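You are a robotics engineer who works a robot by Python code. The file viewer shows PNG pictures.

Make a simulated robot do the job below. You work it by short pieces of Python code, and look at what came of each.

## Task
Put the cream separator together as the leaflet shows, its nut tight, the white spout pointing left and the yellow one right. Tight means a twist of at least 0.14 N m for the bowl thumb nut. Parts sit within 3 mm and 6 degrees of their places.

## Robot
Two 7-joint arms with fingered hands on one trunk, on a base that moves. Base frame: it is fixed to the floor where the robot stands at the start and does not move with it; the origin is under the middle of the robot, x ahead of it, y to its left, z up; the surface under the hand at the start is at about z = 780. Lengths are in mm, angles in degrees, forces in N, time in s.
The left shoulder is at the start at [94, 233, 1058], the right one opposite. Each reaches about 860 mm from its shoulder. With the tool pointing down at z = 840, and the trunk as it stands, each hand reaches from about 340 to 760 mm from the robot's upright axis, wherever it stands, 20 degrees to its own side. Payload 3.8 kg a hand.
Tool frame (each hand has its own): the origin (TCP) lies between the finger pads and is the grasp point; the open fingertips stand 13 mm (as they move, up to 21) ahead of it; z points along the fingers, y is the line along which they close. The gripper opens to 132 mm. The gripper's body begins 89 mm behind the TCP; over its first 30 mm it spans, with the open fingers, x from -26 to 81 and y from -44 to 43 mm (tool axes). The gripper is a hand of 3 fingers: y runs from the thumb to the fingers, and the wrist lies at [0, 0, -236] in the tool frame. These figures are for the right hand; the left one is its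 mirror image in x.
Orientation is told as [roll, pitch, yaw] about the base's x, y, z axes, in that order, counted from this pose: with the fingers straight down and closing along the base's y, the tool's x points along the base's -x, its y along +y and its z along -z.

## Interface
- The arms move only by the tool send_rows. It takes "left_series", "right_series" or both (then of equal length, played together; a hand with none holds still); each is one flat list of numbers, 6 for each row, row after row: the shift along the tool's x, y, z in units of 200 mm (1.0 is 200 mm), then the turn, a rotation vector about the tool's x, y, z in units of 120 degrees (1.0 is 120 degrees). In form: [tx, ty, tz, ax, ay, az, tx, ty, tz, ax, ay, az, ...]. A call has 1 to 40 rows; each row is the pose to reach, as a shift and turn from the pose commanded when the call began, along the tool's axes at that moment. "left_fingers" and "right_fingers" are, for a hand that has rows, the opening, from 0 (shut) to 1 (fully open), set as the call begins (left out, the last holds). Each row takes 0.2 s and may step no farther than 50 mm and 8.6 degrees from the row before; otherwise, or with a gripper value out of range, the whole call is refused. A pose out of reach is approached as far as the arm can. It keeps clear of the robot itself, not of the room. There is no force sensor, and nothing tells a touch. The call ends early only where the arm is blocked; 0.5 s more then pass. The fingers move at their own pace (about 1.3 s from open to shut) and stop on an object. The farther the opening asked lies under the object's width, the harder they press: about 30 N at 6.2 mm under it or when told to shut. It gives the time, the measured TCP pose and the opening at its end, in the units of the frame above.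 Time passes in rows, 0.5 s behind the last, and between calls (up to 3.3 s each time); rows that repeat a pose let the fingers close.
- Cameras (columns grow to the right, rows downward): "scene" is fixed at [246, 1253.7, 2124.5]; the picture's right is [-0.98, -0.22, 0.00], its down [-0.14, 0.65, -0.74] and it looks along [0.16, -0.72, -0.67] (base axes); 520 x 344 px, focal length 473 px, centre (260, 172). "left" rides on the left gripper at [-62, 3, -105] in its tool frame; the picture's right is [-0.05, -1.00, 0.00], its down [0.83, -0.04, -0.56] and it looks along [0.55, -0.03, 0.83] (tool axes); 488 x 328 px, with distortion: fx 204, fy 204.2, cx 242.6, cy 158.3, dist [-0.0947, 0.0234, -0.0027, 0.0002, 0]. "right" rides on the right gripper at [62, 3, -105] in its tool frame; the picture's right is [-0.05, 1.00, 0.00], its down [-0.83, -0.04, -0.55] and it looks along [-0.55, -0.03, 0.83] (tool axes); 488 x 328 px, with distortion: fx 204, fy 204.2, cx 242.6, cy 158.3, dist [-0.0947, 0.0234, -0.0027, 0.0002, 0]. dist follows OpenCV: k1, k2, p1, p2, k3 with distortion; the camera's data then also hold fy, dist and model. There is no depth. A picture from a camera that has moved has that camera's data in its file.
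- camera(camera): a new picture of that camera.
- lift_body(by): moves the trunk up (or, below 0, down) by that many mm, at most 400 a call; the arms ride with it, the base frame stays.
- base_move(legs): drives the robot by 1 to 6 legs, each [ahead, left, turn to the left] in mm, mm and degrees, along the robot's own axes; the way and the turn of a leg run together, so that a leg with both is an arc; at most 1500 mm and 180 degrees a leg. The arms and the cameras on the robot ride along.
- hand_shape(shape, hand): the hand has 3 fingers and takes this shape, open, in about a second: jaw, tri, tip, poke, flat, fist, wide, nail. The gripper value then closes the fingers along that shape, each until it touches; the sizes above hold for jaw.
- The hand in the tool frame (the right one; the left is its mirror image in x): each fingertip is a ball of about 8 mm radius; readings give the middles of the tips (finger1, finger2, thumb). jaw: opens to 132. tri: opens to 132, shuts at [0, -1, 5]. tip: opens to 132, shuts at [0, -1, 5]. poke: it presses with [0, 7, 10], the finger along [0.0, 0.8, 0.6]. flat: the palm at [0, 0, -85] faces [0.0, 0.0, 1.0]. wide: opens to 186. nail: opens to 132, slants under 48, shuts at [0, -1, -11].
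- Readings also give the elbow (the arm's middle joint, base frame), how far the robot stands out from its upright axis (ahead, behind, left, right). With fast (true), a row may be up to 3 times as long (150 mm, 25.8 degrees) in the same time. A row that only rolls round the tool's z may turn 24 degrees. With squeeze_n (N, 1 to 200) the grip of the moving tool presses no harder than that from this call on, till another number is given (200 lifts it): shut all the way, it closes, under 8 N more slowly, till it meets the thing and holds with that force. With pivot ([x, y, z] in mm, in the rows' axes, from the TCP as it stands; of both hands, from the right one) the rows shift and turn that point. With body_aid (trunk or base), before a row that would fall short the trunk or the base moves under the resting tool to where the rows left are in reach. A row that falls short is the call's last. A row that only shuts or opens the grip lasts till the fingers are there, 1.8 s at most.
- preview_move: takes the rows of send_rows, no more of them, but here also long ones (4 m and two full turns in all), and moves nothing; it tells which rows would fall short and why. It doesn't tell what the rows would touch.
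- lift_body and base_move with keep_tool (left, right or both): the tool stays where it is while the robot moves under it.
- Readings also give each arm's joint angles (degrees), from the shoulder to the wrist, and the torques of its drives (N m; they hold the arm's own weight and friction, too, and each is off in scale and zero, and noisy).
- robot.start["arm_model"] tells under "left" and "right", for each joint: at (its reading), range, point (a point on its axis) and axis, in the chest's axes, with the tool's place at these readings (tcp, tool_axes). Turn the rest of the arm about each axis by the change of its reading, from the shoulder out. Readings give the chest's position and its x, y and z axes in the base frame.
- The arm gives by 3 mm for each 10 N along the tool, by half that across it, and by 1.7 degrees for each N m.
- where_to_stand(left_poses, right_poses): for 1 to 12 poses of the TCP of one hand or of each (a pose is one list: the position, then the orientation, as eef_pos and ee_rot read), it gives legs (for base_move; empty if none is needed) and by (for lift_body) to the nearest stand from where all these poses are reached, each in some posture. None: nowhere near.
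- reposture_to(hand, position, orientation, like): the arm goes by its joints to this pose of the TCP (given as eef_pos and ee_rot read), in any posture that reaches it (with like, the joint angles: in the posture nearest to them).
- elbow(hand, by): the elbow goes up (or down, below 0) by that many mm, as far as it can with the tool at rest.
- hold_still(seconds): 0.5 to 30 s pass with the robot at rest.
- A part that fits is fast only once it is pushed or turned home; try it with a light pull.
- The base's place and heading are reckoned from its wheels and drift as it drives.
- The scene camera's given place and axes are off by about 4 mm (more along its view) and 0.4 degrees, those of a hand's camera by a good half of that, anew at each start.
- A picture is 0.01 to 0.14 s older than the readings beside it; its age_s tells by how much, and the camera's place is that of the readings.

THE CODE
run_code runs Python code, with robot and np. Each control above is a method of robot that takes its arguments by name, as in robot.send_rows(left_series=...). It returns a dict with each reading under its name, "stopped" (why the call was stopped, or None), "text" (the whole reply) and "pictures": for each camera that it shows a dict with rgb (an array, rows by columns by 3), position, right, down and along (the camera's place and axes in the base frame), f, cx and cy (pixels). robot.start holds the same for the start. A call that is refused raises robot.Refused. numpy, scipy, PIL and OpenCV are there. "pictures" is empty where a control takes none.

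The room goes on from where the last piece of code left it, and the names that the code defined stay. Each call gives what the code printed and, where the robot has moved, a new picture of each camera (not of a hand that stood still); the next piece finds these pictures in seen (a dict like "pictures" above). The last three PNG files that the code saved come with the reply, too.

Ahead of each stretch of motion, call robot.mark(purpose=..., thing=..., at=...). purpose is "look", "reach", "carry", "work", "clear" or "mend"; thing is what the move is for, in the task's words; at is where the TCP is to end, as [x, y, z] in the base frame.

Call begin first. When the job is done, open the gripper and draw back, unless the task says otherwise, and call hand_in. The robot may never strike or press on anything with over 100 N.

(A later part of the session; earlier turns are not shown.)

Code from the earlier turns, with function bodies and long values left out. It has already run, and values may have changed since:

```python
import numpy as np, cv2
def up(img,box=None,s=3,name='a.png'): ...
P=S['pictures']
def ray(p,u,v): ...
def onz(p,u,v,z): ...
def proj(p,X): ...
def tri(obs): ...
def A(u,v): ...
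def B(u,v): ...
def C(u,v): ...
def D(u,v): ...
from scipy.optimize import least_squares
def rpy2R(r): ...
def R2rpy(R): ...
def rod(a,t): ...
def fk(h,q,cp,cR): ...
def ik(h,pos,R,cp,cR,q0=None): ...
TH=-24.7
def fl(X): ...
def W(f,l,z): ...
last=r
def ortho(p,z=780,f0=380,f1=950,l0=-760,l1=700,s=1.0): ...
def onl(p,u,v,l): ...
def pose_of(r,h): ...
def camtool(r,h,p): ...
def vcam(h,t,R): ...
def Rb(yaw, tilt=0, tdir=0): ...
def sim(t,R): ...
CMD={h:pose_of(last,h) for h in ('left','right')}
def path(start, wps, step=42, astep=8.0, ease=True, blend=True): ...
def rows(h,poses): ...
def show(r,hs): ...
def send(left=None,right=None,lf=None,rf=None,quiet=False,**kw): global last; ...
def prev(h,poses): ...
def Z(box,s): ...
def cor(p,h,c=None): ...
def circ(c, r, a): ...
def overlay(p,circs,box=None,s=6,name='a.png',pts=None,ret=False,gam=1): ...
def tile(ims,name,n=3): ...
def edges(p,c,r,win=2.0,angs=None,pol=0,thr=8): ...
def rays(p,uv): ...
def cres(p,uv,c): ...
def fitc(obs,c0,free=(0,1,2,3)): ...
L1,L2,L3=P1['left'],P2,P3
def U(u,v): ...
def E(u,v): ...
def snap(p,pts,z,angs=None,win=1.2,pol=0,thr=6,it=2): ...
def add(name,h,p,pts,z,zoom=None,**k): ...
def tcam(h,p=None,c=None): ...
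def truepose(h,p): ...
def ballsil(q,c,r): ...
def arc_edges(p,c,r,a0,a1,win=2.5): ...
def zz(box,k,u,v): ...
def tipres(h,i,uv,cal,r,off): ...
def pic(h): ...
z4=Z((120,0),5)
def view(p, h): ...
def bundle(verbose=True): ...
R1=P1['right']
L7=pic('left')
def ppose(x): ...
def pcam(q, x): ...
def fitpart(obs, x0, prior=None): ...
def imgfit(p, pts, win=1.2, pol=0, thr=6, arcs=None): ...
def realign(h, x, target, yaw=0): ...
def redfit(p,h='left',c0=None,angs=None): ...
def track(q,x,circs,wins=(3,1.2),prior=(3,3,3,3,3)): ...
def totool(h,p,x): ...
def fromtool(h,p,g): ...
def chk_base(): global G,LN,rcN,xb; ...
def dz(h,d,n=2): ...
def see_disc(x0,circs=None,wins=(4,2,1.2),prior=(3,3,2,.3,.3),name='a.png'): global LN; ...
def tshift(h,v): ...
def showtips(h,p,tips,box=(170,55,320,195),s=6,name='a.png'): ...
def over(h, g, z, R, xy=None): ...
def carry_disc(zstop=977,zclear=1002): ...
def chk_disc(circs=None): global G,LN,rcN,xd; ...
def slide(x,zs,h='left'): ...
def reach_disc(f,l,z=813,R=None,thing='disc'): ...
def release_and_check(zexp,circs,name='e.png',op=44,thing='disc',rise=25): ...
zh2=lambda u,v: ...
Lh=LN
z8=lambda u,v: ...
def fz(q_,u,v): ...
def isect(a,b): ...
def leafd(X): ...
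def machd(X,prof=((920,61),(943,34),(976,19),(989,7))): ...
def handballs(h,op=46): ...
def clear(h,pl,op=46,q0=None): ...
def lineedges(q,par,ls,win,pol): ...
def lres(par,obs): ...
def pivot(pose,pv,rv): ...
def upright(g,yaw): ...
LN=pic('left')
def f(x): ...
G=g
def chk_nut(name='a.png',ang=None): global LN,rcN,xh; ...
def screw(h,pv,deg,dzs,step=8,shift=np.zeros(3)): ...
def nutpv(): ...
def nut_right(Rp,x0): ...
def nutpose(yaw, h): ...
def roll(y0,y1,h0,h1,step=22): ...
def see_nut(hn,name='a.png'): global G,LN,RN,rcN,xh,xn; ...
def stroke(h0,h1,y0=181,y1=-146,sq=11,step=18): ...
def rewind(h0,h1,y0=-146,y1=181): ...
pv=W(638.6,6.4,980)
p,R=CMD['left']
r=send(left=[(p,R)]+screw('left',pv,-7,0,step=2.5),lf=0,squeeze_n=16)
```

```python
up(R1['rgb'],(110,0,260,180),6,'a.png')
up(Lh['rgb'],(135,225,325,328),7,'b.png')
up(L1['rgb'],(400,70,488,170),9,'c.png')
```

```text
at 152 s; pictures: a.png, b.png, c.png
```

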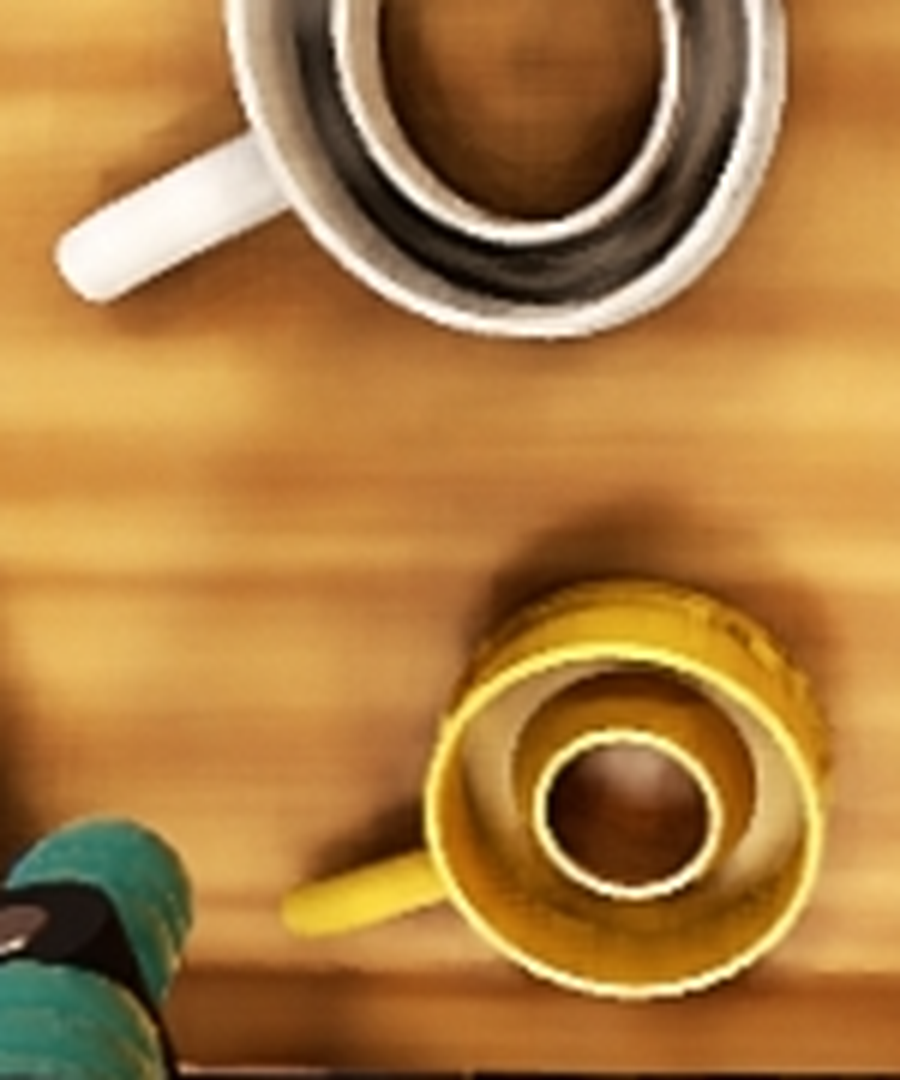

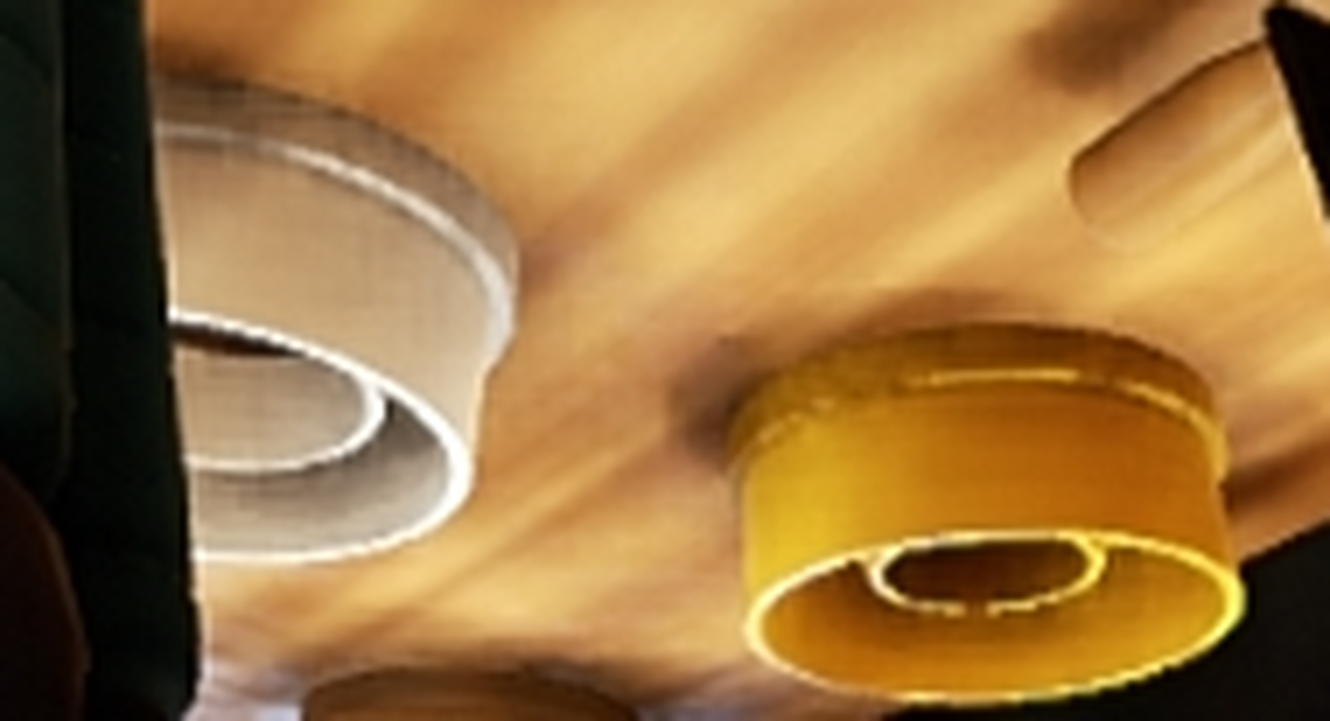

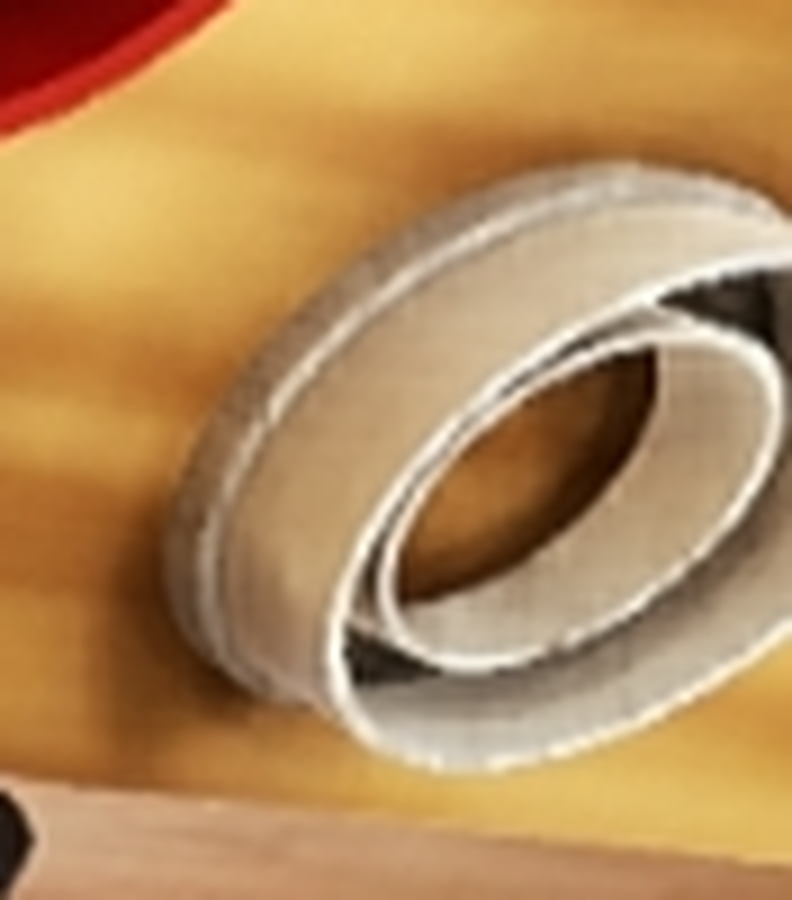

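```python
zA=Z((110,0),6);zB=Z((135,225),7);zC=Z((400,70),9)
qA=view(R1,'right');qB=cor(Lh,'left');qC=view(L1,'left')
def pp(z,l): return np.array([z(*a) for a in l])
wr=fitc([(qA,pp(zA,[(232,20),(270,150),(380,275),(530,328),(680,255),(752,80)])),(qB,pp(zB,[(175,315),(330,355),(463,470),(400,532),(220,558)])),(qC,pp(zC,[(780,255),(600,325),(430,465),(335,660),(470,765),(700,680)]))],[537,-280,830,57]);print('white rim',wr)
wi=fitc([(qA,pp(zA,[(340,20),(390,150),(520,235),(630,180),(672,50)])),(qB,pp(zB,[(377,410),(340,452),(230,470)])),(qC,pp(zC,[(690,332),(778,410),(650,595),(470,662),(385,590),(480,420)]))],[537,-280,820,37]);print('white inner',wi)
ws=fitc([(qB,pp(zB,[(160,75),(300,92),(430,160),(510,245)])),(qC,pp(zC,[(700,172),(600,163),(420,220),(250,370),(165,560),(210,680)]))],[*wr[0][:2],780.5,63],(3,));print('white skirt',ws)
ws2=fitc([(qB,pp(zB,[(170,130),(300,158),(430,215),(500,305)])),(qC,pp(zC,[(620,180),(450,240),(280,400),(208,560)]))],[*wr[0][:2],792,62],(2,3));print('white skirt top',ws2)
yr=fitc([(qA,pp(zA,[(433,810),(490,690),(620,650),(760,710),(817,830),(760,945),(630,992),(490,925)])),(qB,pp(zB,[(750,625),(850,560),(1040,533),(1200,560),(1238,598),(1130,672),(950,700),(800,675)]))],[700,-280,830,57]);print('yellow rim',yr)
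yi=fitc([(qA,pp(zA,[(540,810),(620,735),(715,815),(630,892)])),(qB,pp(zB,[(875,575),(930,607),(1040,600),(1100,555)]))],[700,-280,820,27]);print('yellow inner',yi)
ys=fitc([(qB,pp(zB,[(735,425),(850,345),(1000,322),(1150,350),(1215,405)])),(qA,pp(zA,[(520,612),(620,578),(740,615)]))],[*yr[0][:2],780.5,63],(3,));print('yellow skirt',ys)
for z in (795,805,815,825):
    a=fl(onz(qA,*zA(75,270),z));b=fl(onz(qA,*zA(270,172),z));c=fl(onz(qA,*zA(287,918),z));d=fl(onz(qA,*zA(432,876),z))
    ang=lambda p,c:round(float(np.degrees(np.arctan2(p[1]-c[1],p[0]-c[0]))),1)
    print(z,'white tip',a,ang(a,wr[0]),ang(b,wr[0]),np.linalg.norm(a[:2]-wr[0][:2]).round(),'yellow',c,ang(c,yr[0]),ang(d,yr[0]),np.linalg.norm(c[:2]-yr[0][:2]).round())
q0=cor(P['right'],'right')
X,e=tri([(qA,*zA(75,270)),(q0,*C(18,58))]);print(fl(X),e)
X,e=tri([(qA,*zA(287,918)),(q0,*C(124,402))]);print(fl(X),e)
```

```text
white rim (array([ 513.46, -285.2 ,  822.72,   58.7 ]), 0.4955047969084979)
white inner (array([ 513.72, -284.17,  811.28,   38.94]), 0.29446653368366354)
white skirt (array([ 513.46, -285.2 ,  780.5 ,   66.15]), 0.4144291363980686)
white skirt top (array([ 513.46, -285.2 ,  790.6 ,   64.43]), 0.23120467502566985)
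yellow rim (array([ 714.51, -269.99,  823.18,   58.29]), 0.22792470784863383)
yellow inner (array([ 715.23, -270.82,  810.35,   27.84]), 0.2831245031635098)
yellow skirt (array([ 714.51, -269.99,  780.5 ,   64.91]), 0.3918907759728798)
795 white tip [ 558.88 -409.82  795.  ] -70.0 -69.6 133.0 yellow [ 762.8  -396.43  795.  ] -69.1 -66.3 135.0
805 white tip [ 558.27 -404.43  805.  ] -69.4 -68.6 127.0 yellow [ 756.48 -391.41  805.  ] -70.9 -69.4 128.0
815 white tip [ 557.66 -399.03  815.  ] -68.8 -67.3 122.0 yellow [ 750.17 -386.39  815.  ] -73.0 -73.0 122.0
825 white tip [ 557.05 -393.64  825.  ] -68.1 -66.0 117.0 yellow [ 743.85 -381.37  825.  ] -75.2 -77.2 115.0
[ 560.22 -403.69  803.64] [2.3, 2.3]
[ 769.53 -397.62  789.81] [3.5, 3.5]
at 152 s; pictures: none, as the robot has not moved
```

```python
WC=np.array([513.6,-284.8]);YC=np.array([714.8,-270.3])
p,R=CMD['left'];y0=R2rpy(R)[2]-TH;print(y0)
park=W(622,215,1080)
pl=[(p,Rb(y0+1)),(p,Rb(y0+1.5))]
pos=path((p,R),[(p+[0,0,35],R,18),(W(630,100,1060),R),(park,R)],step=26)
pl+=[(a[0],Rb(y0+1.5+(90-y0-1.5)*max(0,i-.5)/(len(pos)-1.5))) for i,a in enumerate(pos)]
Rw=Rb(-69.3)
tw=W(*WC,815)
pr=path(CMD['right'],[(W(530,-278,930),Rb(-62)),(tw+[0,0,45],Rw,30),(tw,Rw,16)],step=32)
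print(len(pl),len(pr),[round(float(R2rpy(a[1])[2]-TH)) for a in pl])
print(prev('left',pl));print(prev('right',pr))
cp=np.array(last['chest position']);cR=np.array(last['chest axes']).T
print(ik('left',park,Rb(90),cp,cR,last['left_joint angles']))
```

```text
-77.99999999999997
14 15 [-77, -76, -76, -69, -53, -37, -21, -5, 11, 27, 42, 58, 74, 90]
every row is in reach
left fingertips at the last pose, as now bent (base frame): [[641.0, -45.0, 1075.0], [635.0, -69.0, 1075.0], [672.0, -72.0, 1076.0]]
every row is in reach
right fingertips at the last pose, as now bent (base frame): [[422.0, -467.0, 810.0], [420.0, -491.0, 810.0], [273.0, -468.0, 811.0]]
(array([153.83,  70.61, -93.62,  92.66, -56.95, 101.47,  51.74]), np.float64(0.00039238530354968786))
at 152 s; pictures: scene
```

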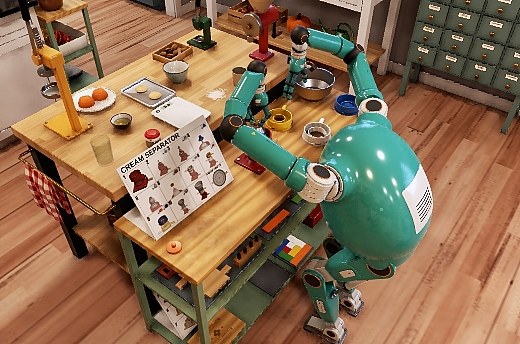

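```python
robot.mark(purpose='clear',thing='bowl thumb nut',at=[float(x) for x in p+[0,0,30]])
r=send(left=[(p,Rb(y0+1)),(p,Rb(y0+1.5)),(p+[0,0,10],Rb(y0+1.5)),(p+[0,0,30],Rb(y0+1.5))],lf=1.0)
Lnd=pic('left');Rnd=pic('right')
p,R=CMD['left']
pos=path((p,R),[(W(632,90,1058),R),(park,R)],step=22)
pl=[(a[0],Rb(y0+1.5+(90-y0-1.5)*(i+1)/len(pos))) for i,a in enumerate(pos)]
robot.mark(purpose='reach',thing='white spout',at=[float(x) for x in tw])
r=send(left=pl,right=pr)
RW=pic('right');LP=pic('left')
RING=[(42.8,60.0),(42.8,57.0)]
overlay(cor(RW,'right'),[[*WC,822.8,60],[*WC,822.8,57],[*WC,811.3,39]],box=(100,20,388,328),s=3)
tile([cv2.resize(Lnd['rgb'][60:170,185:305],None,fx=6,fy=6,interpolation=cv2.INTER_CUBIC),cv2.resize(Rnd['rgb'][80:190,378:488],None,fx=6,fy=6,interpolation=cv2.INTER_CUBIC)],'b.png',2)
```

```text
left fl [ 634.72    7.3  1017.8 ] rpy [  -0.1   -0.2 -101.1] w 85.9 err(fl) [-3.03 -1.01  0.1 ] rot [-0.18  0.14  0.1 ]
  q [136.9, 38.4, -70.8, 81.3, -70.8, 102.7, -93.0] tau [15.8, 5.36, 6.28, -1.62, 0.07, 0.03, 0.02]
  tips [[-12.3, 53.2, 5.9], [12.1, 51.3, 6.1], [-0.3, -53.1, 5.4]]
stopped None t 153.5 base [132.9, -51.7, -21.4] chest [178.5, -73.1, 1047.5]
Traceback (most recent call last):
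  File "code92", line 9, in <module>
    r=send(left=pl,right=pr)
  File "code12", line 49, in send
    r=robot.send_rows(**a,**kw);last=r;LOG.append(r)
Refused: row 1 steps farther than a row can; nothing moved
at 154 s; pictures: scene, left
```

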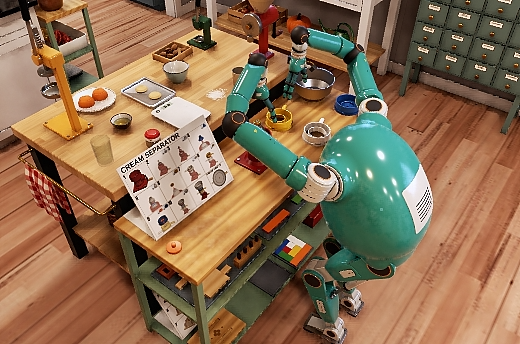

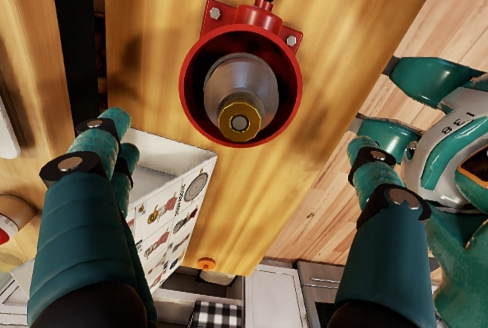

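```python
pl=path(CMD['left'],[(W(632,100,1060),Rb(5)),(park,Rb(90))],astep=8.3)
pr=path(CMD['right'],[(W(530,-278,930),Rb(-62)),(tw+[0,0,45],Rw,24),(tw,Rw,12)],step=22,astep=6)
print(len(pl),len(pr))
r=send(left=pl,right=pr)
RW=pic('right');LP=pic('left')
overlay(cor(RW,'right'),[[*WC,822.8,60],[*WC,822.8,57],[*WC,811.3,39]],box=(100,20,388,328),s=3)
tile([cv2.resize(Lnd['rgb'][60:170,185:305],None,fx=6,fy=6,interpolation=cv2.INTER_CUBIC),cv2.resize(Rnd['rgb'][80:190,378:488],None,fx=6,fy=6,interpolation=cv2.INTER_CUBIC)],'b.png',2)
```

```text
21 19
left fl [ 621.18  215.27 1079.5 ] rpy [ 0.   0.1 65.5] w 131.8 err(fl) [-0.82  0.27 -0.5 ] rot [-0.09  0.04  0.2 ]
  q [151.3, 70.7, -89.8, 93.1, -58.0, 102.7, 53.3] tau [12.73, 1.17, 5.71, -2.59, 0.16, 0.1, 0.0]
  tips [[-12.1, 73.7, 4.8], [12.0, 74.7, 5.5], [0.4, -75.2, 4.5]]
right fl [ 514.39 -285.8   816.6 ] rpy [ -0.1  -0.4 -94. ] w 132.0 err(fl) [ 0.79 -1.    1.6 ] rot [-0.39  0.13 -0.  ]
  q [99.6, 105.8, -74.7, 139.8, 95.0, -75.7, 40.6] tau [8.47, 5.45, 4.06, -0.95, 0.01, 0.01, 0.1]
  tips [[12.2, 73.7, 5.0], [-12.2, 73.9, 4.6], [0.1, -74.9, 4.5]]
stopped None t 158.5 base [132.9, -51.7, -21.4] chest [178.4, -72.9, 1047.8]
a.png box (100, 20, 388, 328) s 3
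at 158 s; pictures: scene, right, left, a.png, b.png
```

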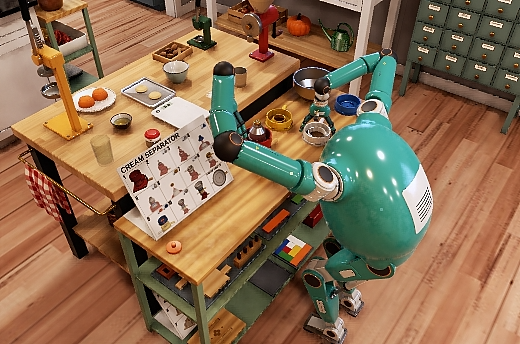

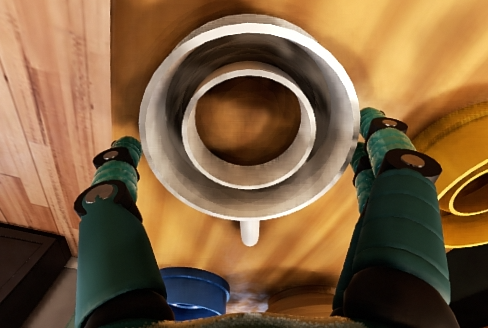

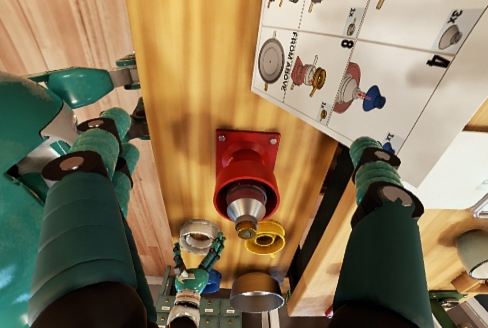

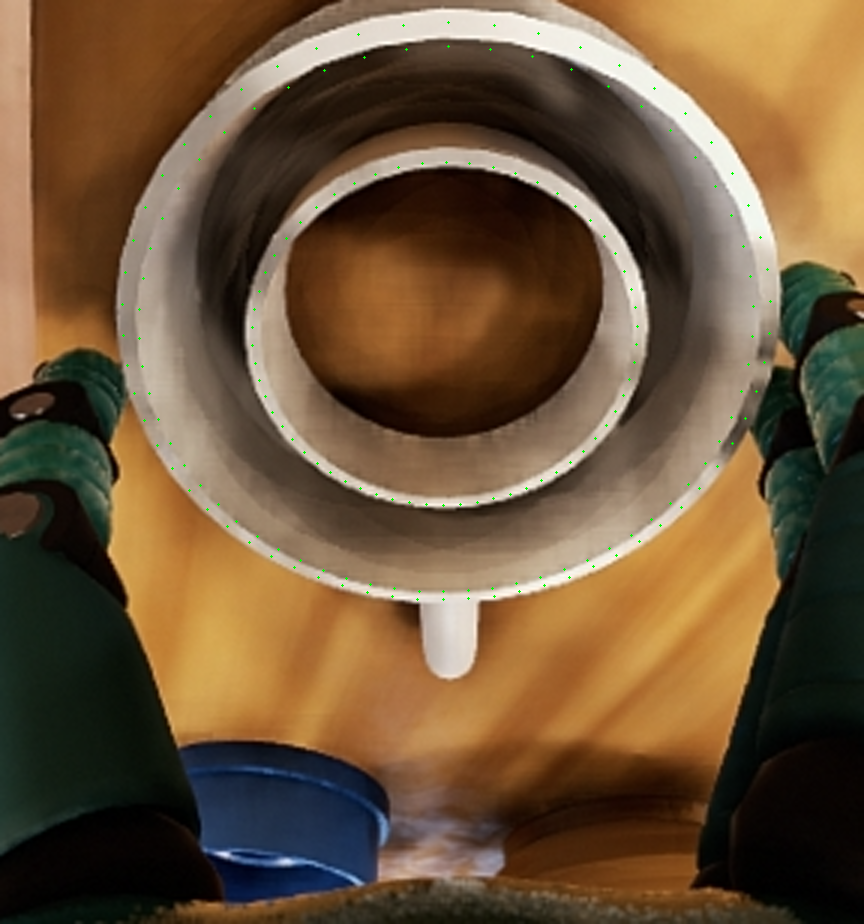

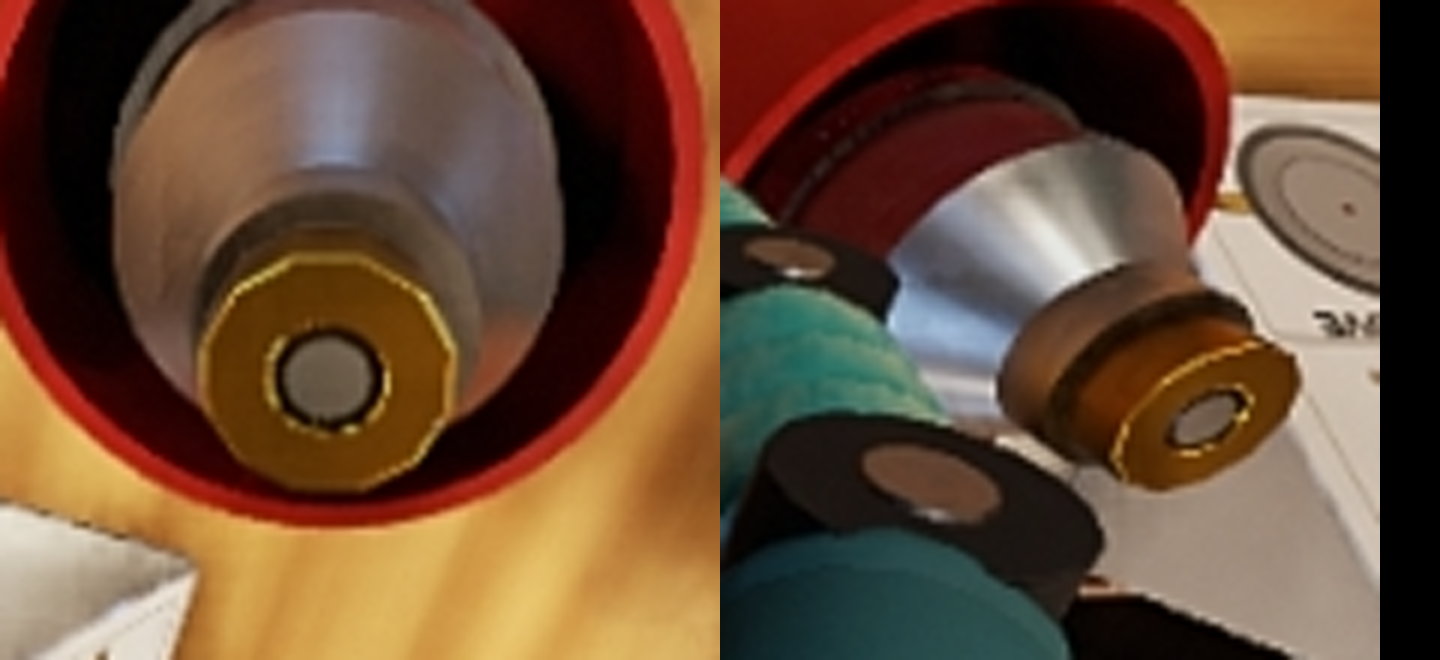

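```python
zW=Z((100,20),3);qW=cor(RW,'right')
E_={}
E_['oo']=imgfit(RW,[zW(*a) for a in [(117,310),(170,150),(300,38),(450,8),(600,35),(725,140),(780,300),(720,470),(590,570),(450,603),(300,575),(170,465)]],pol=-1)
E_['oi']=imgfit(RW,[zW(*a) for a in [(137,310),(190,165),(310,65),(450,38),(590,65),(710,160),(760,300),(705,460),(585,558),(450,590),(305,562),(187,455)]],pol=1,win=1.5)
E_['io']=imgfit(RW,[zW(*a) for a in [(246,330),(300,205),(445,147),(590,200),(648,325),(590,455),(445,508),(305,458)]],pol=-1)
E_['ii']=imgfit(RW,[zW(*a) for a in [(262,330),(315,215),(445,167),(580,215),(632,325),(578,447),(445,497),(315,448)]],pol=1)
E_['ib']=imgfit(RW,[zW(*a) for a in [(286,280),(330,385),(445,437),(560,385),(603,280),(595,232),(292,235)]],pol=1,arcs=[(0,180)])
for k,z in (('oo',823),('oi',823),('io',811.5),('ii',811.5),('ib',790)):
    c,e=fitc([(qW,E_[k])],[*WC,z,50],(0,1,3));print(k,len(E_[k]),c,round(e,2))
print('tcp',fl(truepose('right',RW)[0]))
for z in (800,805,810): 
    a=fl(onz(qW,*zW(450,675),z));print(z,a,np.degrees(np.arctan2(a[1]-WC[1],a[0]-WC[0])))
```

```text
oo 55 [ 514.03 -284.43  823.     61.36] 0.16
oi 39 [ 514.23 -284.13  823.     57.41] 0.22
io 60 [ 513.84 -284.    811.5    40.65] 0.14
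ii 56 [ 513.82 -283.97  811.5    37.46] 0.14
ib 21 [ 513.2  -282.84  790.     36.72] 0.14
tcp [ 513.15 -286.61  816.5 ]
800 [ 556.47 -406.26  800.  ] -70.55748317231664
805 [ 553.83 -398.85  805.  ] -70.57169099938204
810 [ 551.18 -391.44  810.  ] -70.58787627753604
at 158 s; pictures: none, as the robot has not moved
```

```python
def multi(views,c0,pol,angs=None,win=1.2):
    c=np.array(c0,float)
    for it in range(2):
        ob=[]
        for k,q_ in enumerate(views):
            uv=edges(q_,c[:3],c[3],win+(1 if it==0 else 0),None if angs is None else angs[k],pol)
            if len(uv)>8: ob.append((q_,uv))
        def f(x): return np.concatenate([cres(q_,uv,x[:4]+np.r_[x[4+2*k:6+2*k],0,0])*np.sqrt(8/len(uv)) for k,(q_,uv) in enumerate(ob)]+[x[4:]*.25/.7])
        s=least_squares(f,np.r_[c,np.zeros(2*len(ob))],loss='soft_l1',f_scale=.2);c=s.x[:4]
    print(c,s.x[4:],[len(o[1]) for o in ob],np.median(abs(s.fun)));return c
blue=np.array([0,0,-1.7])
vs=[qA,qW,qC,qB]
wo=multi(vs,[514,-284.5,824,60.7],-1,[np.arange(-110,40,5.),None,np.arange(180,300,5.),np.arange(-90,0,5.)])
wi_=multi(vs[:3],[514,-284.5,824,56.9],1,[np.arange(-110,90,5.),None,np.arange(0,180,5.)])
io=multi(vs[:3],[514,-284.5,812,40.3],-1,[np.arange(-90,90,5.),None,np.arange(180,300,5.)])
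ii=multi(vs[:3],[514,-284.5,812,37.2],1,[np.arange(0,90,5.),None,np.arange(0,180,5.)])
```

```text
[ 513.77 -284.22  823.43   61.1 ] [ 0.57  0.02  0.17 -0.   -0.14  0.09 -0.67 -0.11] [23, 57, 14, 13] 0.0663383190715686
[ 513.9  -283.4   824.83   56.56] [ 0.54 -1.05 -0.25  0.   -0.17  1.04] [35, 38, 28] 0.08164708491634981
[ 513.99 -284.14  811.59   40.61] [ 0.76 -0.54 -0.2   0.19 -0.3   0.22] [36, 60, 21] 0.047379349267206154
[ 513.74 -283.57  812.65   37.07] [ 0.55 -0.92 -0.15  0.18 -0.28  0.37] [18, 54, 36] 0.052431241089825484
at 158 s; pictures: none, as the robot has not moved
```

```python
WH=[(43.7,60.75,None,-1),(43.7,56.85,None,1),(31.9,40.4,None,-1),(31.9,37.2,None,1)]
def see_part(h,x0,circs,box=(100,10,388,270),s=3,name='a.png',wins=(3,1.2),prior=(3,3,2,1,1),extra=None):
    L=pic(h);q=cor(L,h)
    if isinstance(x0,tuple): x0=fromtool(h,L,x0)
    x,pts=track(q,x0,circs,wins=wins,prior=prior);g=totool(h,L,x);print('in tool',g)
    overlay(pcam(q,x),[[0,0,*b[:2]] for b in circs],box=box,s=s,pts=pts,name=name);return x,g,L
xw,G,_=see_part('right',[514,-284.2,780.3,0,0],WH)
t=tshift('right',G[0]-[0,.5,35])
r=send(right=[t,t,t],rf=0,squeeze_n=16)
xw,G,RW2=see_part('right',xw,WH)
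```

```text
part [ 513.7  -283.86  780.28    0.19    0.36] [(58, 0.18), (42, 0.27), (60, 0.13), (55, 0.2)]
in tool (array([ 2.66,  1.57, 36.19]), array([-0.,  0., -1.]))
a.png box (100, 10, 388, 270) s 3
right fl [ 514.8  -282.86  814.9 ] rpy [ -0.1  -0.4 -94. ] w 117.1 err(fl) [ 1.14 -0.93  1.09] rot [-0.39  0.13 -0.  ]
  q [99.5, 105.1, -74.8, 139.8, 94.5, -75.7, 41.3] tau [8.99, 5.09, 4.1, -0.99, 0.02, -0.01, 0.1]
  tips [[12.1, 65.9, 5.6], [-11.8, 66.5, 5.8], [-0.1, -69.3, 4.3]]
stopped None t 159.5 base [132.9, -51.8, -21.4] chest [178.5, -73.1, 1047.8]
part [ 515.48 -284.7   779.21    0.33    0.41] [(56, 0.16), (43, 0.23), (60, 0.14), (56, 0.15)]
in tool (array([ 0.24, -0.38, 33.88]), array([-0.,  0., -1.]))
a.png box (100, 10, 388, 270) s 3
at 159 s; pictures: scene, right, a.png
```

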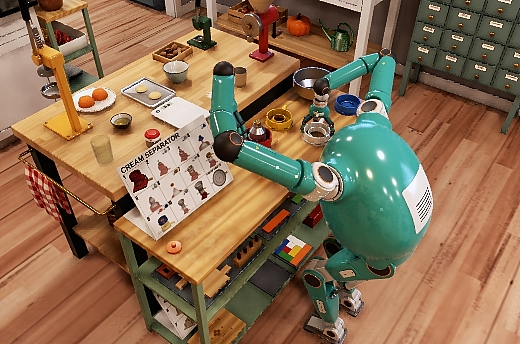

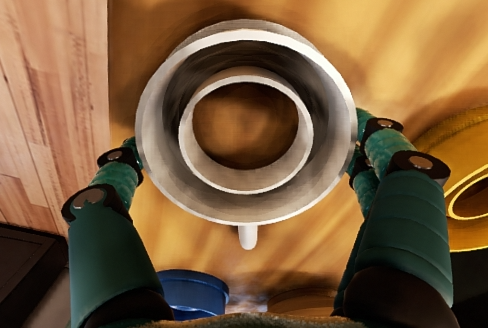

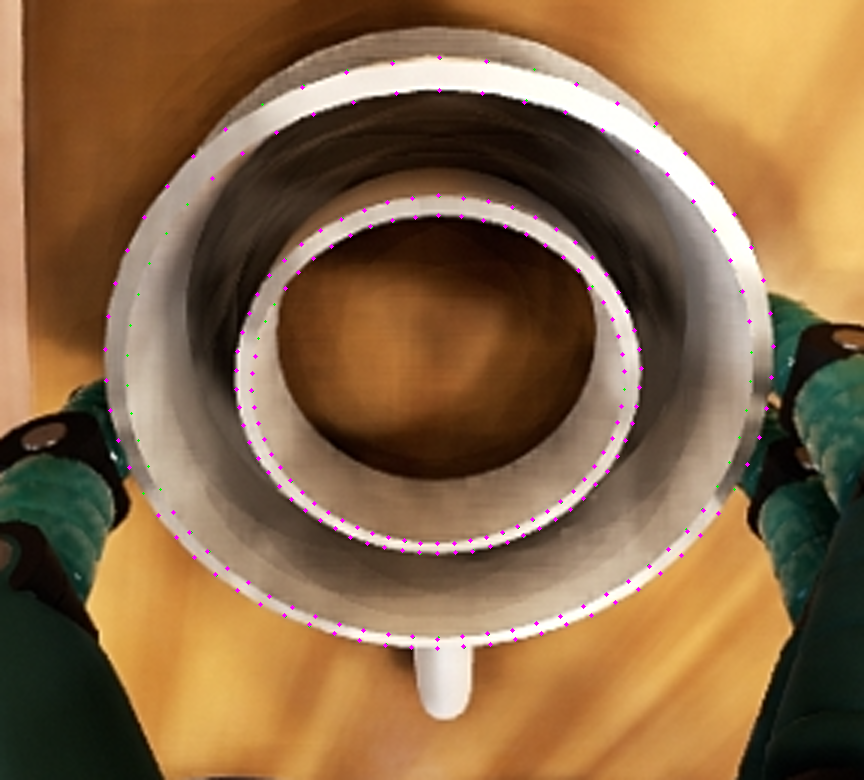

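```python
qp=cor(LP,'left')
up(LP['rgb'],(205,120,295,250),7,'a.png')
q_=cor(L7,'left');b1=fl(onz(q_,*z4(823,103),796));b2=fl(onz(q_,*z4(340,210),796));print(b1,b2,np.degrees(np.arctan2((b1-b2)[1],(b1-b2)[0])))
c1=fl(onz(q_,*z4(868,28),790));c2=fl(onz(q_,*z4(284,162),790));print(np.degrees(np.arctan2((c1-c2)[1],(c1-c2)[0])))
Rw2=Rb(91.2)
AXR=np.array([638.6,6.4])
end=over('right',G,936,Rw2,xy=AXR);top=over('right',G,1003,Rw2,xy=AXR)
p0=CMD['right'][0]
pr=path(CMD['right'],[(p0+[0,0,35],Rw,18),(W(535,-268,950),Rb(-40)),(W(575,-200,1035),Rb(10)),(W(625,-60,1042),Rb(70)),(top,Rw2),(end,Rw2,16)],step=36,astep=8.2)
for a in pr:
    o=fl(a[0]+a[1]@G[0]);tip=fl(a[0]+a[1]@(G[0]+[-127,0,-12]));print(o.round(),tip.round(),machd(W(*tip)).round(),round(float(np.linalg.norm(o[:2]-AXR))))
print(prev('right',pr))
```

```text
[585.67  67.93 796.  ] [583.68 -52.68 796.  ] 89.05467218285048
89.13895737563283
[ 513. -282.  791.] [ 558. -401.  803.] [354.] 314
[ 514. -282.  809.] [ 559. -400.  821.] [353.] 314
[ 517. -279.  833.] [ 572. -394.  845.] [344.] 311
[ 523. -276.  860.] [ 593. -381.  872.] [329.] 305
[ 529. -272.  888.] [ 613. -366.  900.] [312.] 299
[ 535. -267.  913.] [ 632. -348.  925.] [293.] 292
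[ 541. -257.  930.] [ 649. -324.  942.] [270.] 281
[ 548. -246.  944.] [ 664. -298.  956.] [246.] 269
[ 554. -235.  957.] [ 676. -270.  969.] [223.] 256
[ 561. -224.  971.] [ 686. -241.  983.] [201.] 244
[ 567. -213.  985.] [ 694. -213.  997.] [181.] 231
[ 574. -201.  997.] [ 699. -183. 1009.] [163.] 218
[ 580. -185. 1002.] [ 702. -149. 1014.] [142.] 200
[ 587. -166. 1003.] [ 703. -114. 1015.] [120.] 180
[ 594. -148. 1004.] [ 701.  -79. 1016.] [95.] 160
[ 601. -129. 1005.] [ 697.  -46. 1017.] [71.] 140
[ 607. -110. 1006.] [ 691.  -14. 1018.] [55.] 120
[ 614.  -91. 1007.] [ 684.   15. 1019.] [48.] 100
[ 621.  -72. 1007.] [ 675.   43. 1019.] [54.] 80
[ 627.  -50. 1007.] [ 664.   71. 1019.] [67.] 58
[ 632.  -25. 1005.] [ 652.  100. 1017.] [87.] 32
[ 637.   -3. 1002.] [ 638.  124. 1014.] [106.] 10
[639.   6. 991.] [ 636.  133. 1003.] [106.] 0
[639.   6. 975.] [636. 133. 987.] [95.] 0
[639.   6. 960.] [636. 133. 972.] [84.] 0
[639.   6. 944.] [636. 133. 956.] [75.] 0
[639.   6. 936.] [636. 133. 948.] [72.] 0
every row is in reach
right fingertips at the last pose, as now bent (base frame): [[518.0, -246.0, 965.0], [527.0, -224.0, 965.0], [645.0, -289.0, 966.0]]
at 159 s; pictures: scene, a.png
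```

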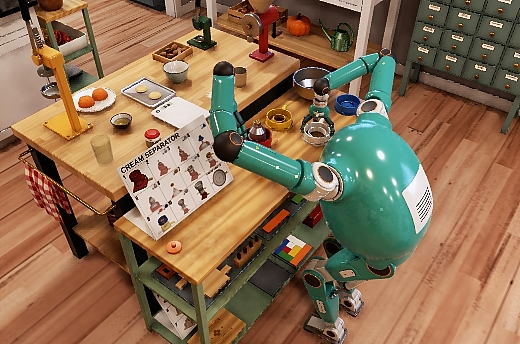

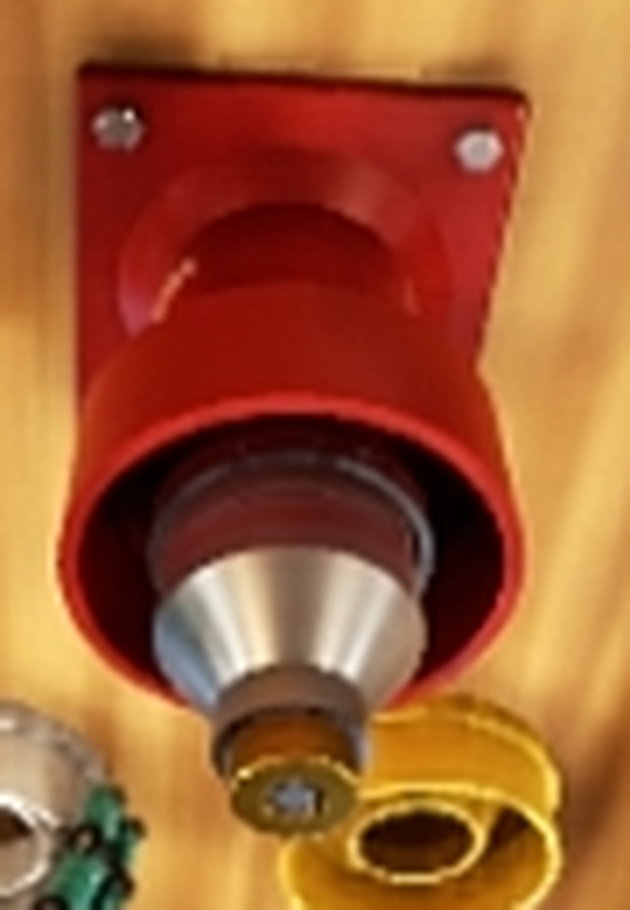

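```python
Rw2=Rb(90.3)
end=over('right',G,938,Rw2,xy=AXR);top=over('right',G,1003,Rw2,xy=AXR)
pr=path(CMD['right'],[(p0+[0,0,35],Rw,18),(W(535,-268,950),Rb(-40)),(W(575,-200,1035),Rb(10)),(W(625,-60,1042),Rb(70)),(top,Rw2),(end,Rw2,16)],step=36,astep=8.2)
robot.mark(purpose='carry',thing='white spout',at=[float(x) for x in over('right',G,912,Rw2,xy=AXR)])
r=send(right=pr)
xw,G,RW3=see_part('right',G,WH,prior=(3,3,3,3,3))
qR=cor(RW3,'right')
xh,pts=track(qR,[638.3,6.2,910,0,0],[(77.5,14.3),(77.5,6.5,None,1),(65.4,18.1,np.arange(200,340,6.)),(32.4,33.1,np.arange(180,360,6.))],wins=(3,1.2),prior=(2,2,1,.3,.3))
print('ring rel hood',xw[:3]-xh[:3]+[0,0,910])
LP=pic('left');qp=cor(LP,'left');rcL=redfit(LP,c0=[639,6],angs=np.arange(30,150,5.))
overlay(pcam(qR,xh),[[0,0,77.5,14.3],[0,0,65.4,18.1],[0,0,32.4,33.1]],box=(170,50,330,210),s=5,pts=pts,name='b.png')
overlay(pcam(qp,xw),[[0,0,43.7,60.75],[0,0,0,65.2]],box=(195,135,305,255),s=7,name='c.png')
```

```text
right fl [640.17   6.94 971.6 ] rpy [-0.2  0.1 65.8] w 113.7 err(fl) [ 1.95  0.31 -0.28] rot [-0.17 -0.14  0.2 ]
  q [132.3, 47.2, -74.7, 92.2, 107.8, -96.9, -101.6] tau [21.2, 4.8, 4.99, -1.64, -0.01, 0.05, 0.1]
  tips [[12.0, 64.1, 6.4], [-12.4, 64.1, 5.7], [0.7, -64.2, 4.9]]
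stopped None t 165.3 base [132.9, -51.7, -21.4] chest [179.8, -71.1, 1049.4]
part [638.12   4.57 936.58  -0.53   2.87] [(52, 0.27), (53, 0.2), (60, 0.14), (60, 0.14)]
in tool (array([ 2. , -0.2, 34.1]), array([-0.05,  0.  , -1.  ]))
a.png box (100, 10, 388, 270) s 3
part [636.87   6.2  911.22   0.54  -0.89] [(56, 0.45), (60, 0.34), (16, 0.47), (18, 0.32)]
ring rel hood [  1.25  -1.63 935.36]
red [638.43   5.89 920.48] 0.14452855289227953 19
b.png box (170, 50, 330, 210) s 5
c.png box (195, 135, 305, 255) s 7
at 165 s; pictures: scene, right, a.png, b.png, c.png
```

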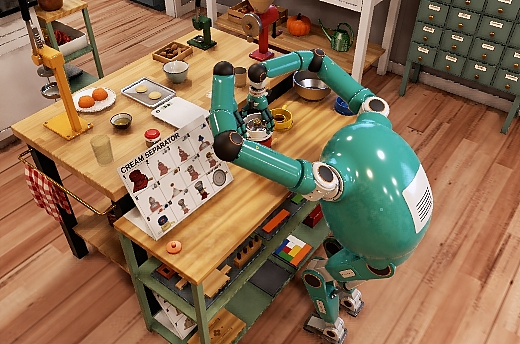

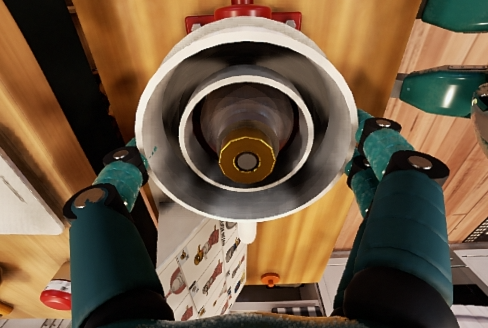

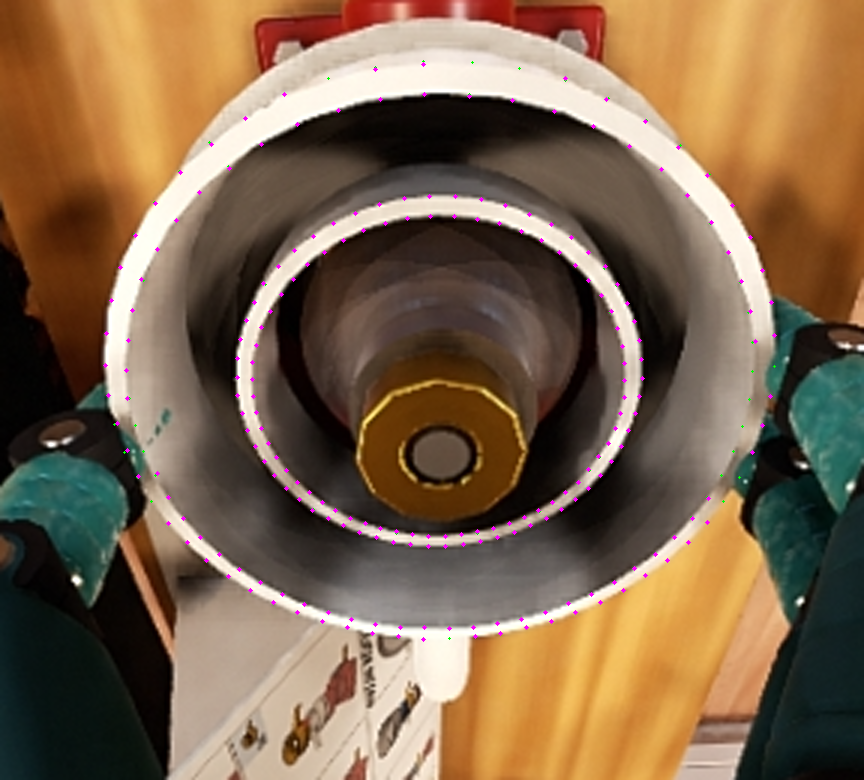

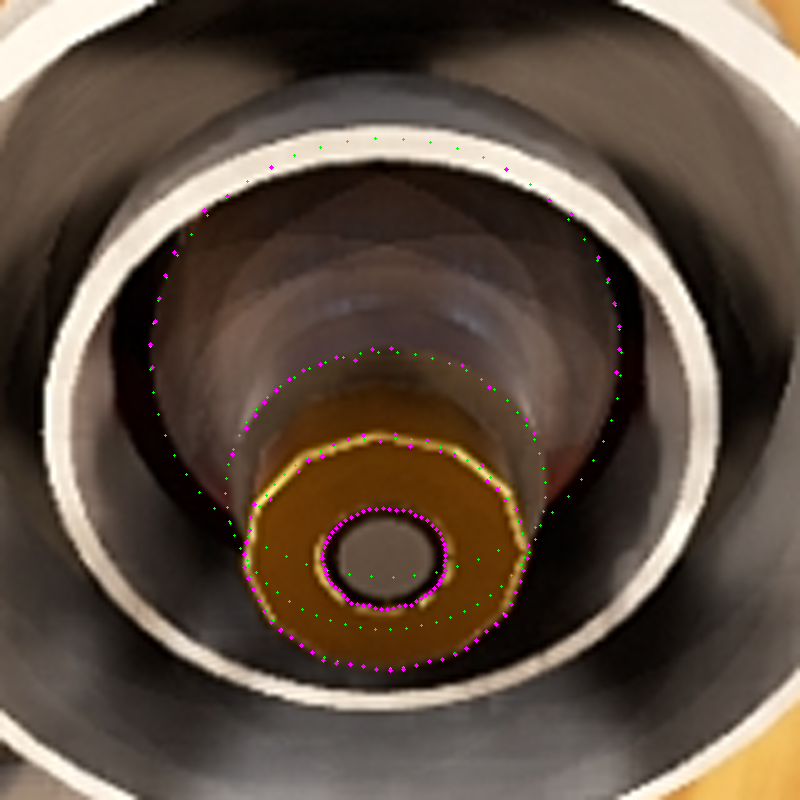

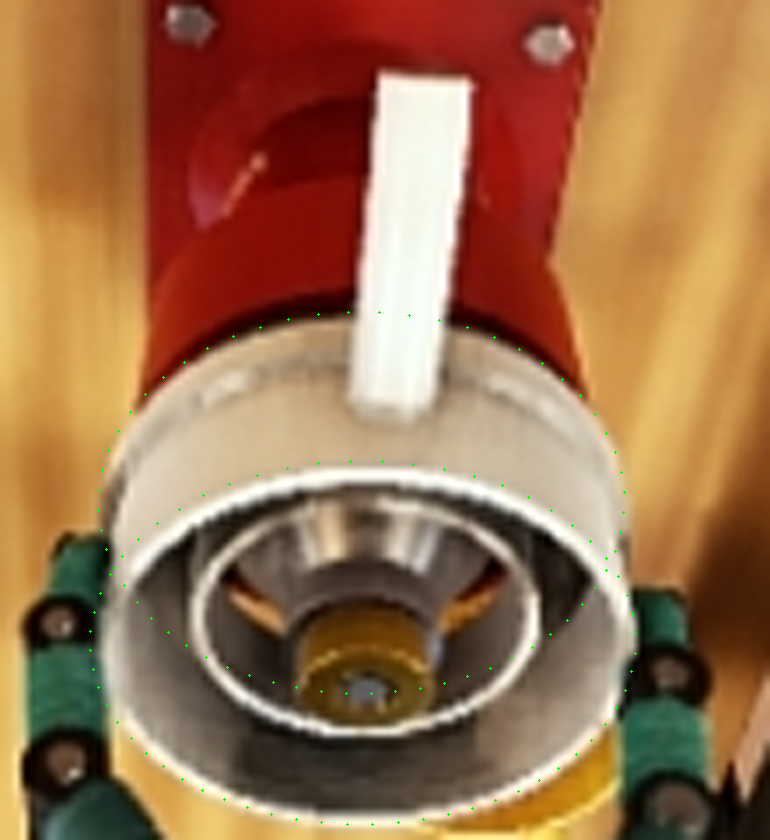

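```python
tx,ty=xw[0]-.5,xw[1]+1.9;zoff=0.6
wp=[(*realign('right',xw,[tx,ty,z+zoff]),st) for z,st in ((928,5),(914,5))]
r=send(right=path(CMD['right'],wp,ease=False,blend=False,astep=2))
def chk_ring(circs,hoodc=None):
    global xw,G,xh,LP,RW3
    xw,G,RW3=see_part('right',G,circs,prior=(3,3,3,3,3))
    qR=cor(RW3,'right')
    xh,pts=track(qR,[638,6.2,910,0,0],hoodc or [(77.5,14.3),(77.5,6.5,None,1)],wins=(4,1.2),prior=(2,2,.7,.1,.1))
    print('ring rel nut',xw[:3]-xh[:3]+[0,0,910])
    LP=pic('left');qp=cor(LP,'left')
    xl,pts=track(qp,xw,[(c[0],c[1],None,c[3]) for c in circs[:2]],wins=(2,1.),prior=(2,2,2,.5,.5))
    overlay(pcam(qp,xl),[[0,0,43.7,60.75],[0,0,0,65.2]],box=(195,135,305,285),s=6,name='c.png',pts=pts)
chk_ring(WH)
```

```text
right fl [638.32   6.42 949.3 ] rpy [ 0.4 -2.8 65.8] w 113.0 err(fl) [ 0.28 -0.34 -0.66] rot [-0.11 -0.07  0.21]
  q [129.4, 49.1, -75.0, 95.1, 107.1, -92.5, -101.7] tau [20.73, 4.49, 4.86, -1.33, -0.08, 0.2, 0.06]
  tips [[11.8, 63.3, 5.3], [-11.7, 62.6, 6.1], [0.2, -65.1, 3.2]]
stopped None t 166.6 base [132.9, -51.8, -21.4] chest [179.7, -71.1, 1049.8]
part [637.58   4.52 915.59  -0.06   0.1 ] [(51, 0.19), (52, 0.19), (48, 0.14), (47, 0.15)]
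in tool (array([ 2.14, -0.82, 33.85]), array([-0.05,  0.01, -1.  ]))
a.png box (100, 10, 388, 270) s 3
part [636.96   7.25 909.41  -0.03  -1.02] [(58, 0.36), (60, 0.21)]
ring rel nut [  0.62  -2.74 916.18]
part [639.15   1.15 912.78   0.27   0.49] [(56, 0.27), (54, 0.22)]
c.png box (195, 135, 305, 285) s 6
at 167 s; pictures: scene, right, a.png, c.png
```

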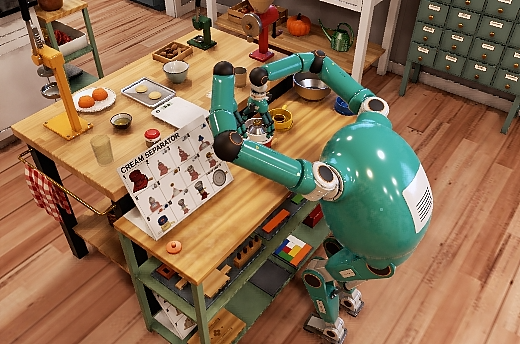

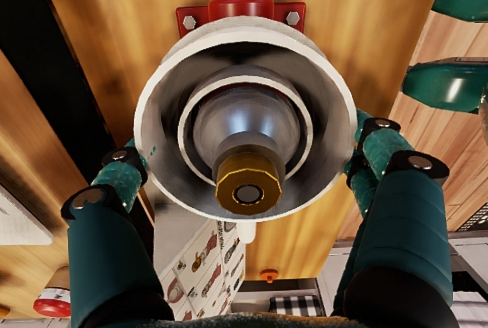

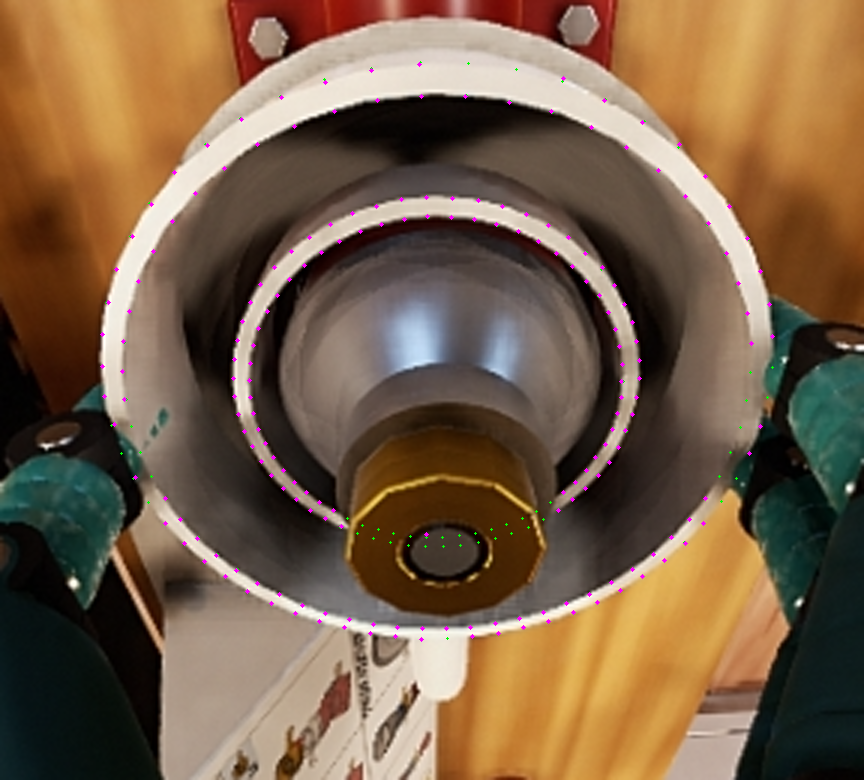

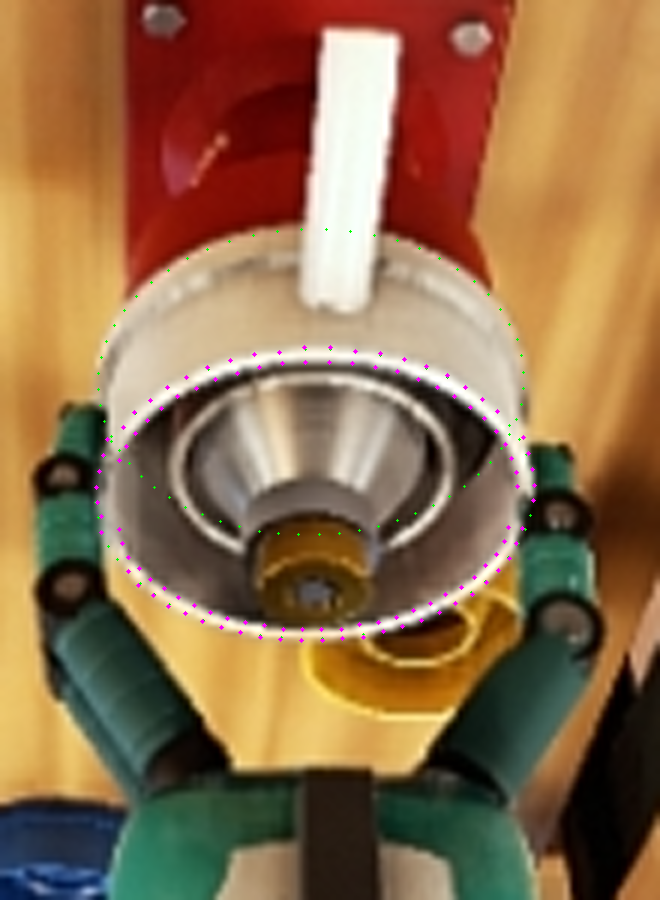

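```python
p,R=CMD['right']
r=send(right=[(p+W(-.2,.6,-2.5),R),(p+W(-.2,1,-5),R)])
chk_ring(WH)
```

```text
right fl [639.28   6.97 946.6 ] rpy [ 0.3 -3.  65.8] w 112.7 err(fl) [ 1.44 -0.79  1.64] rot [ 0.03 -0.24  0.2 ]
  q [129.1, 49.1, -75.1, 95.5, 106.7, -92.1, -101.3] tau [18.86, 3.72, 4.41, -1.2, 0.03, 0.23, 0.0]
  tips [[11.8, 63.3, 5.3], [-11.7, 62.6, 6.1], [0.2, -65.1, 3.2]]
stopped None t 167.4 base [132.9, -51.8, -21.4] chest [179.4, -71.1, 1049.9]
part [638.85   6.87 912.25  -0.23  -0.12] [(52, 0.27), (56, 0.26), (49, 0.12), (48, 0.12)]
in tool (array([ 2.04, -1.09, 33.58]), array([-0.05,  0.01, -1.  ]))
a.png box (100, 10, 388, 270) s 3
part [638.48   6.96 910.01  -0.02  -0.07] [(57, 0.41), (59, 0.21)]
ring rel nut [  0.36  -0.08 912.24]
part [639.3    0.5  908.45  -0.15   0.75] [(51, 0.21), (57, 0.26)]
c.png box (195, 135, 305, 285) s 6
at 167 s; pictures: scene, right, a.png, c.png
```

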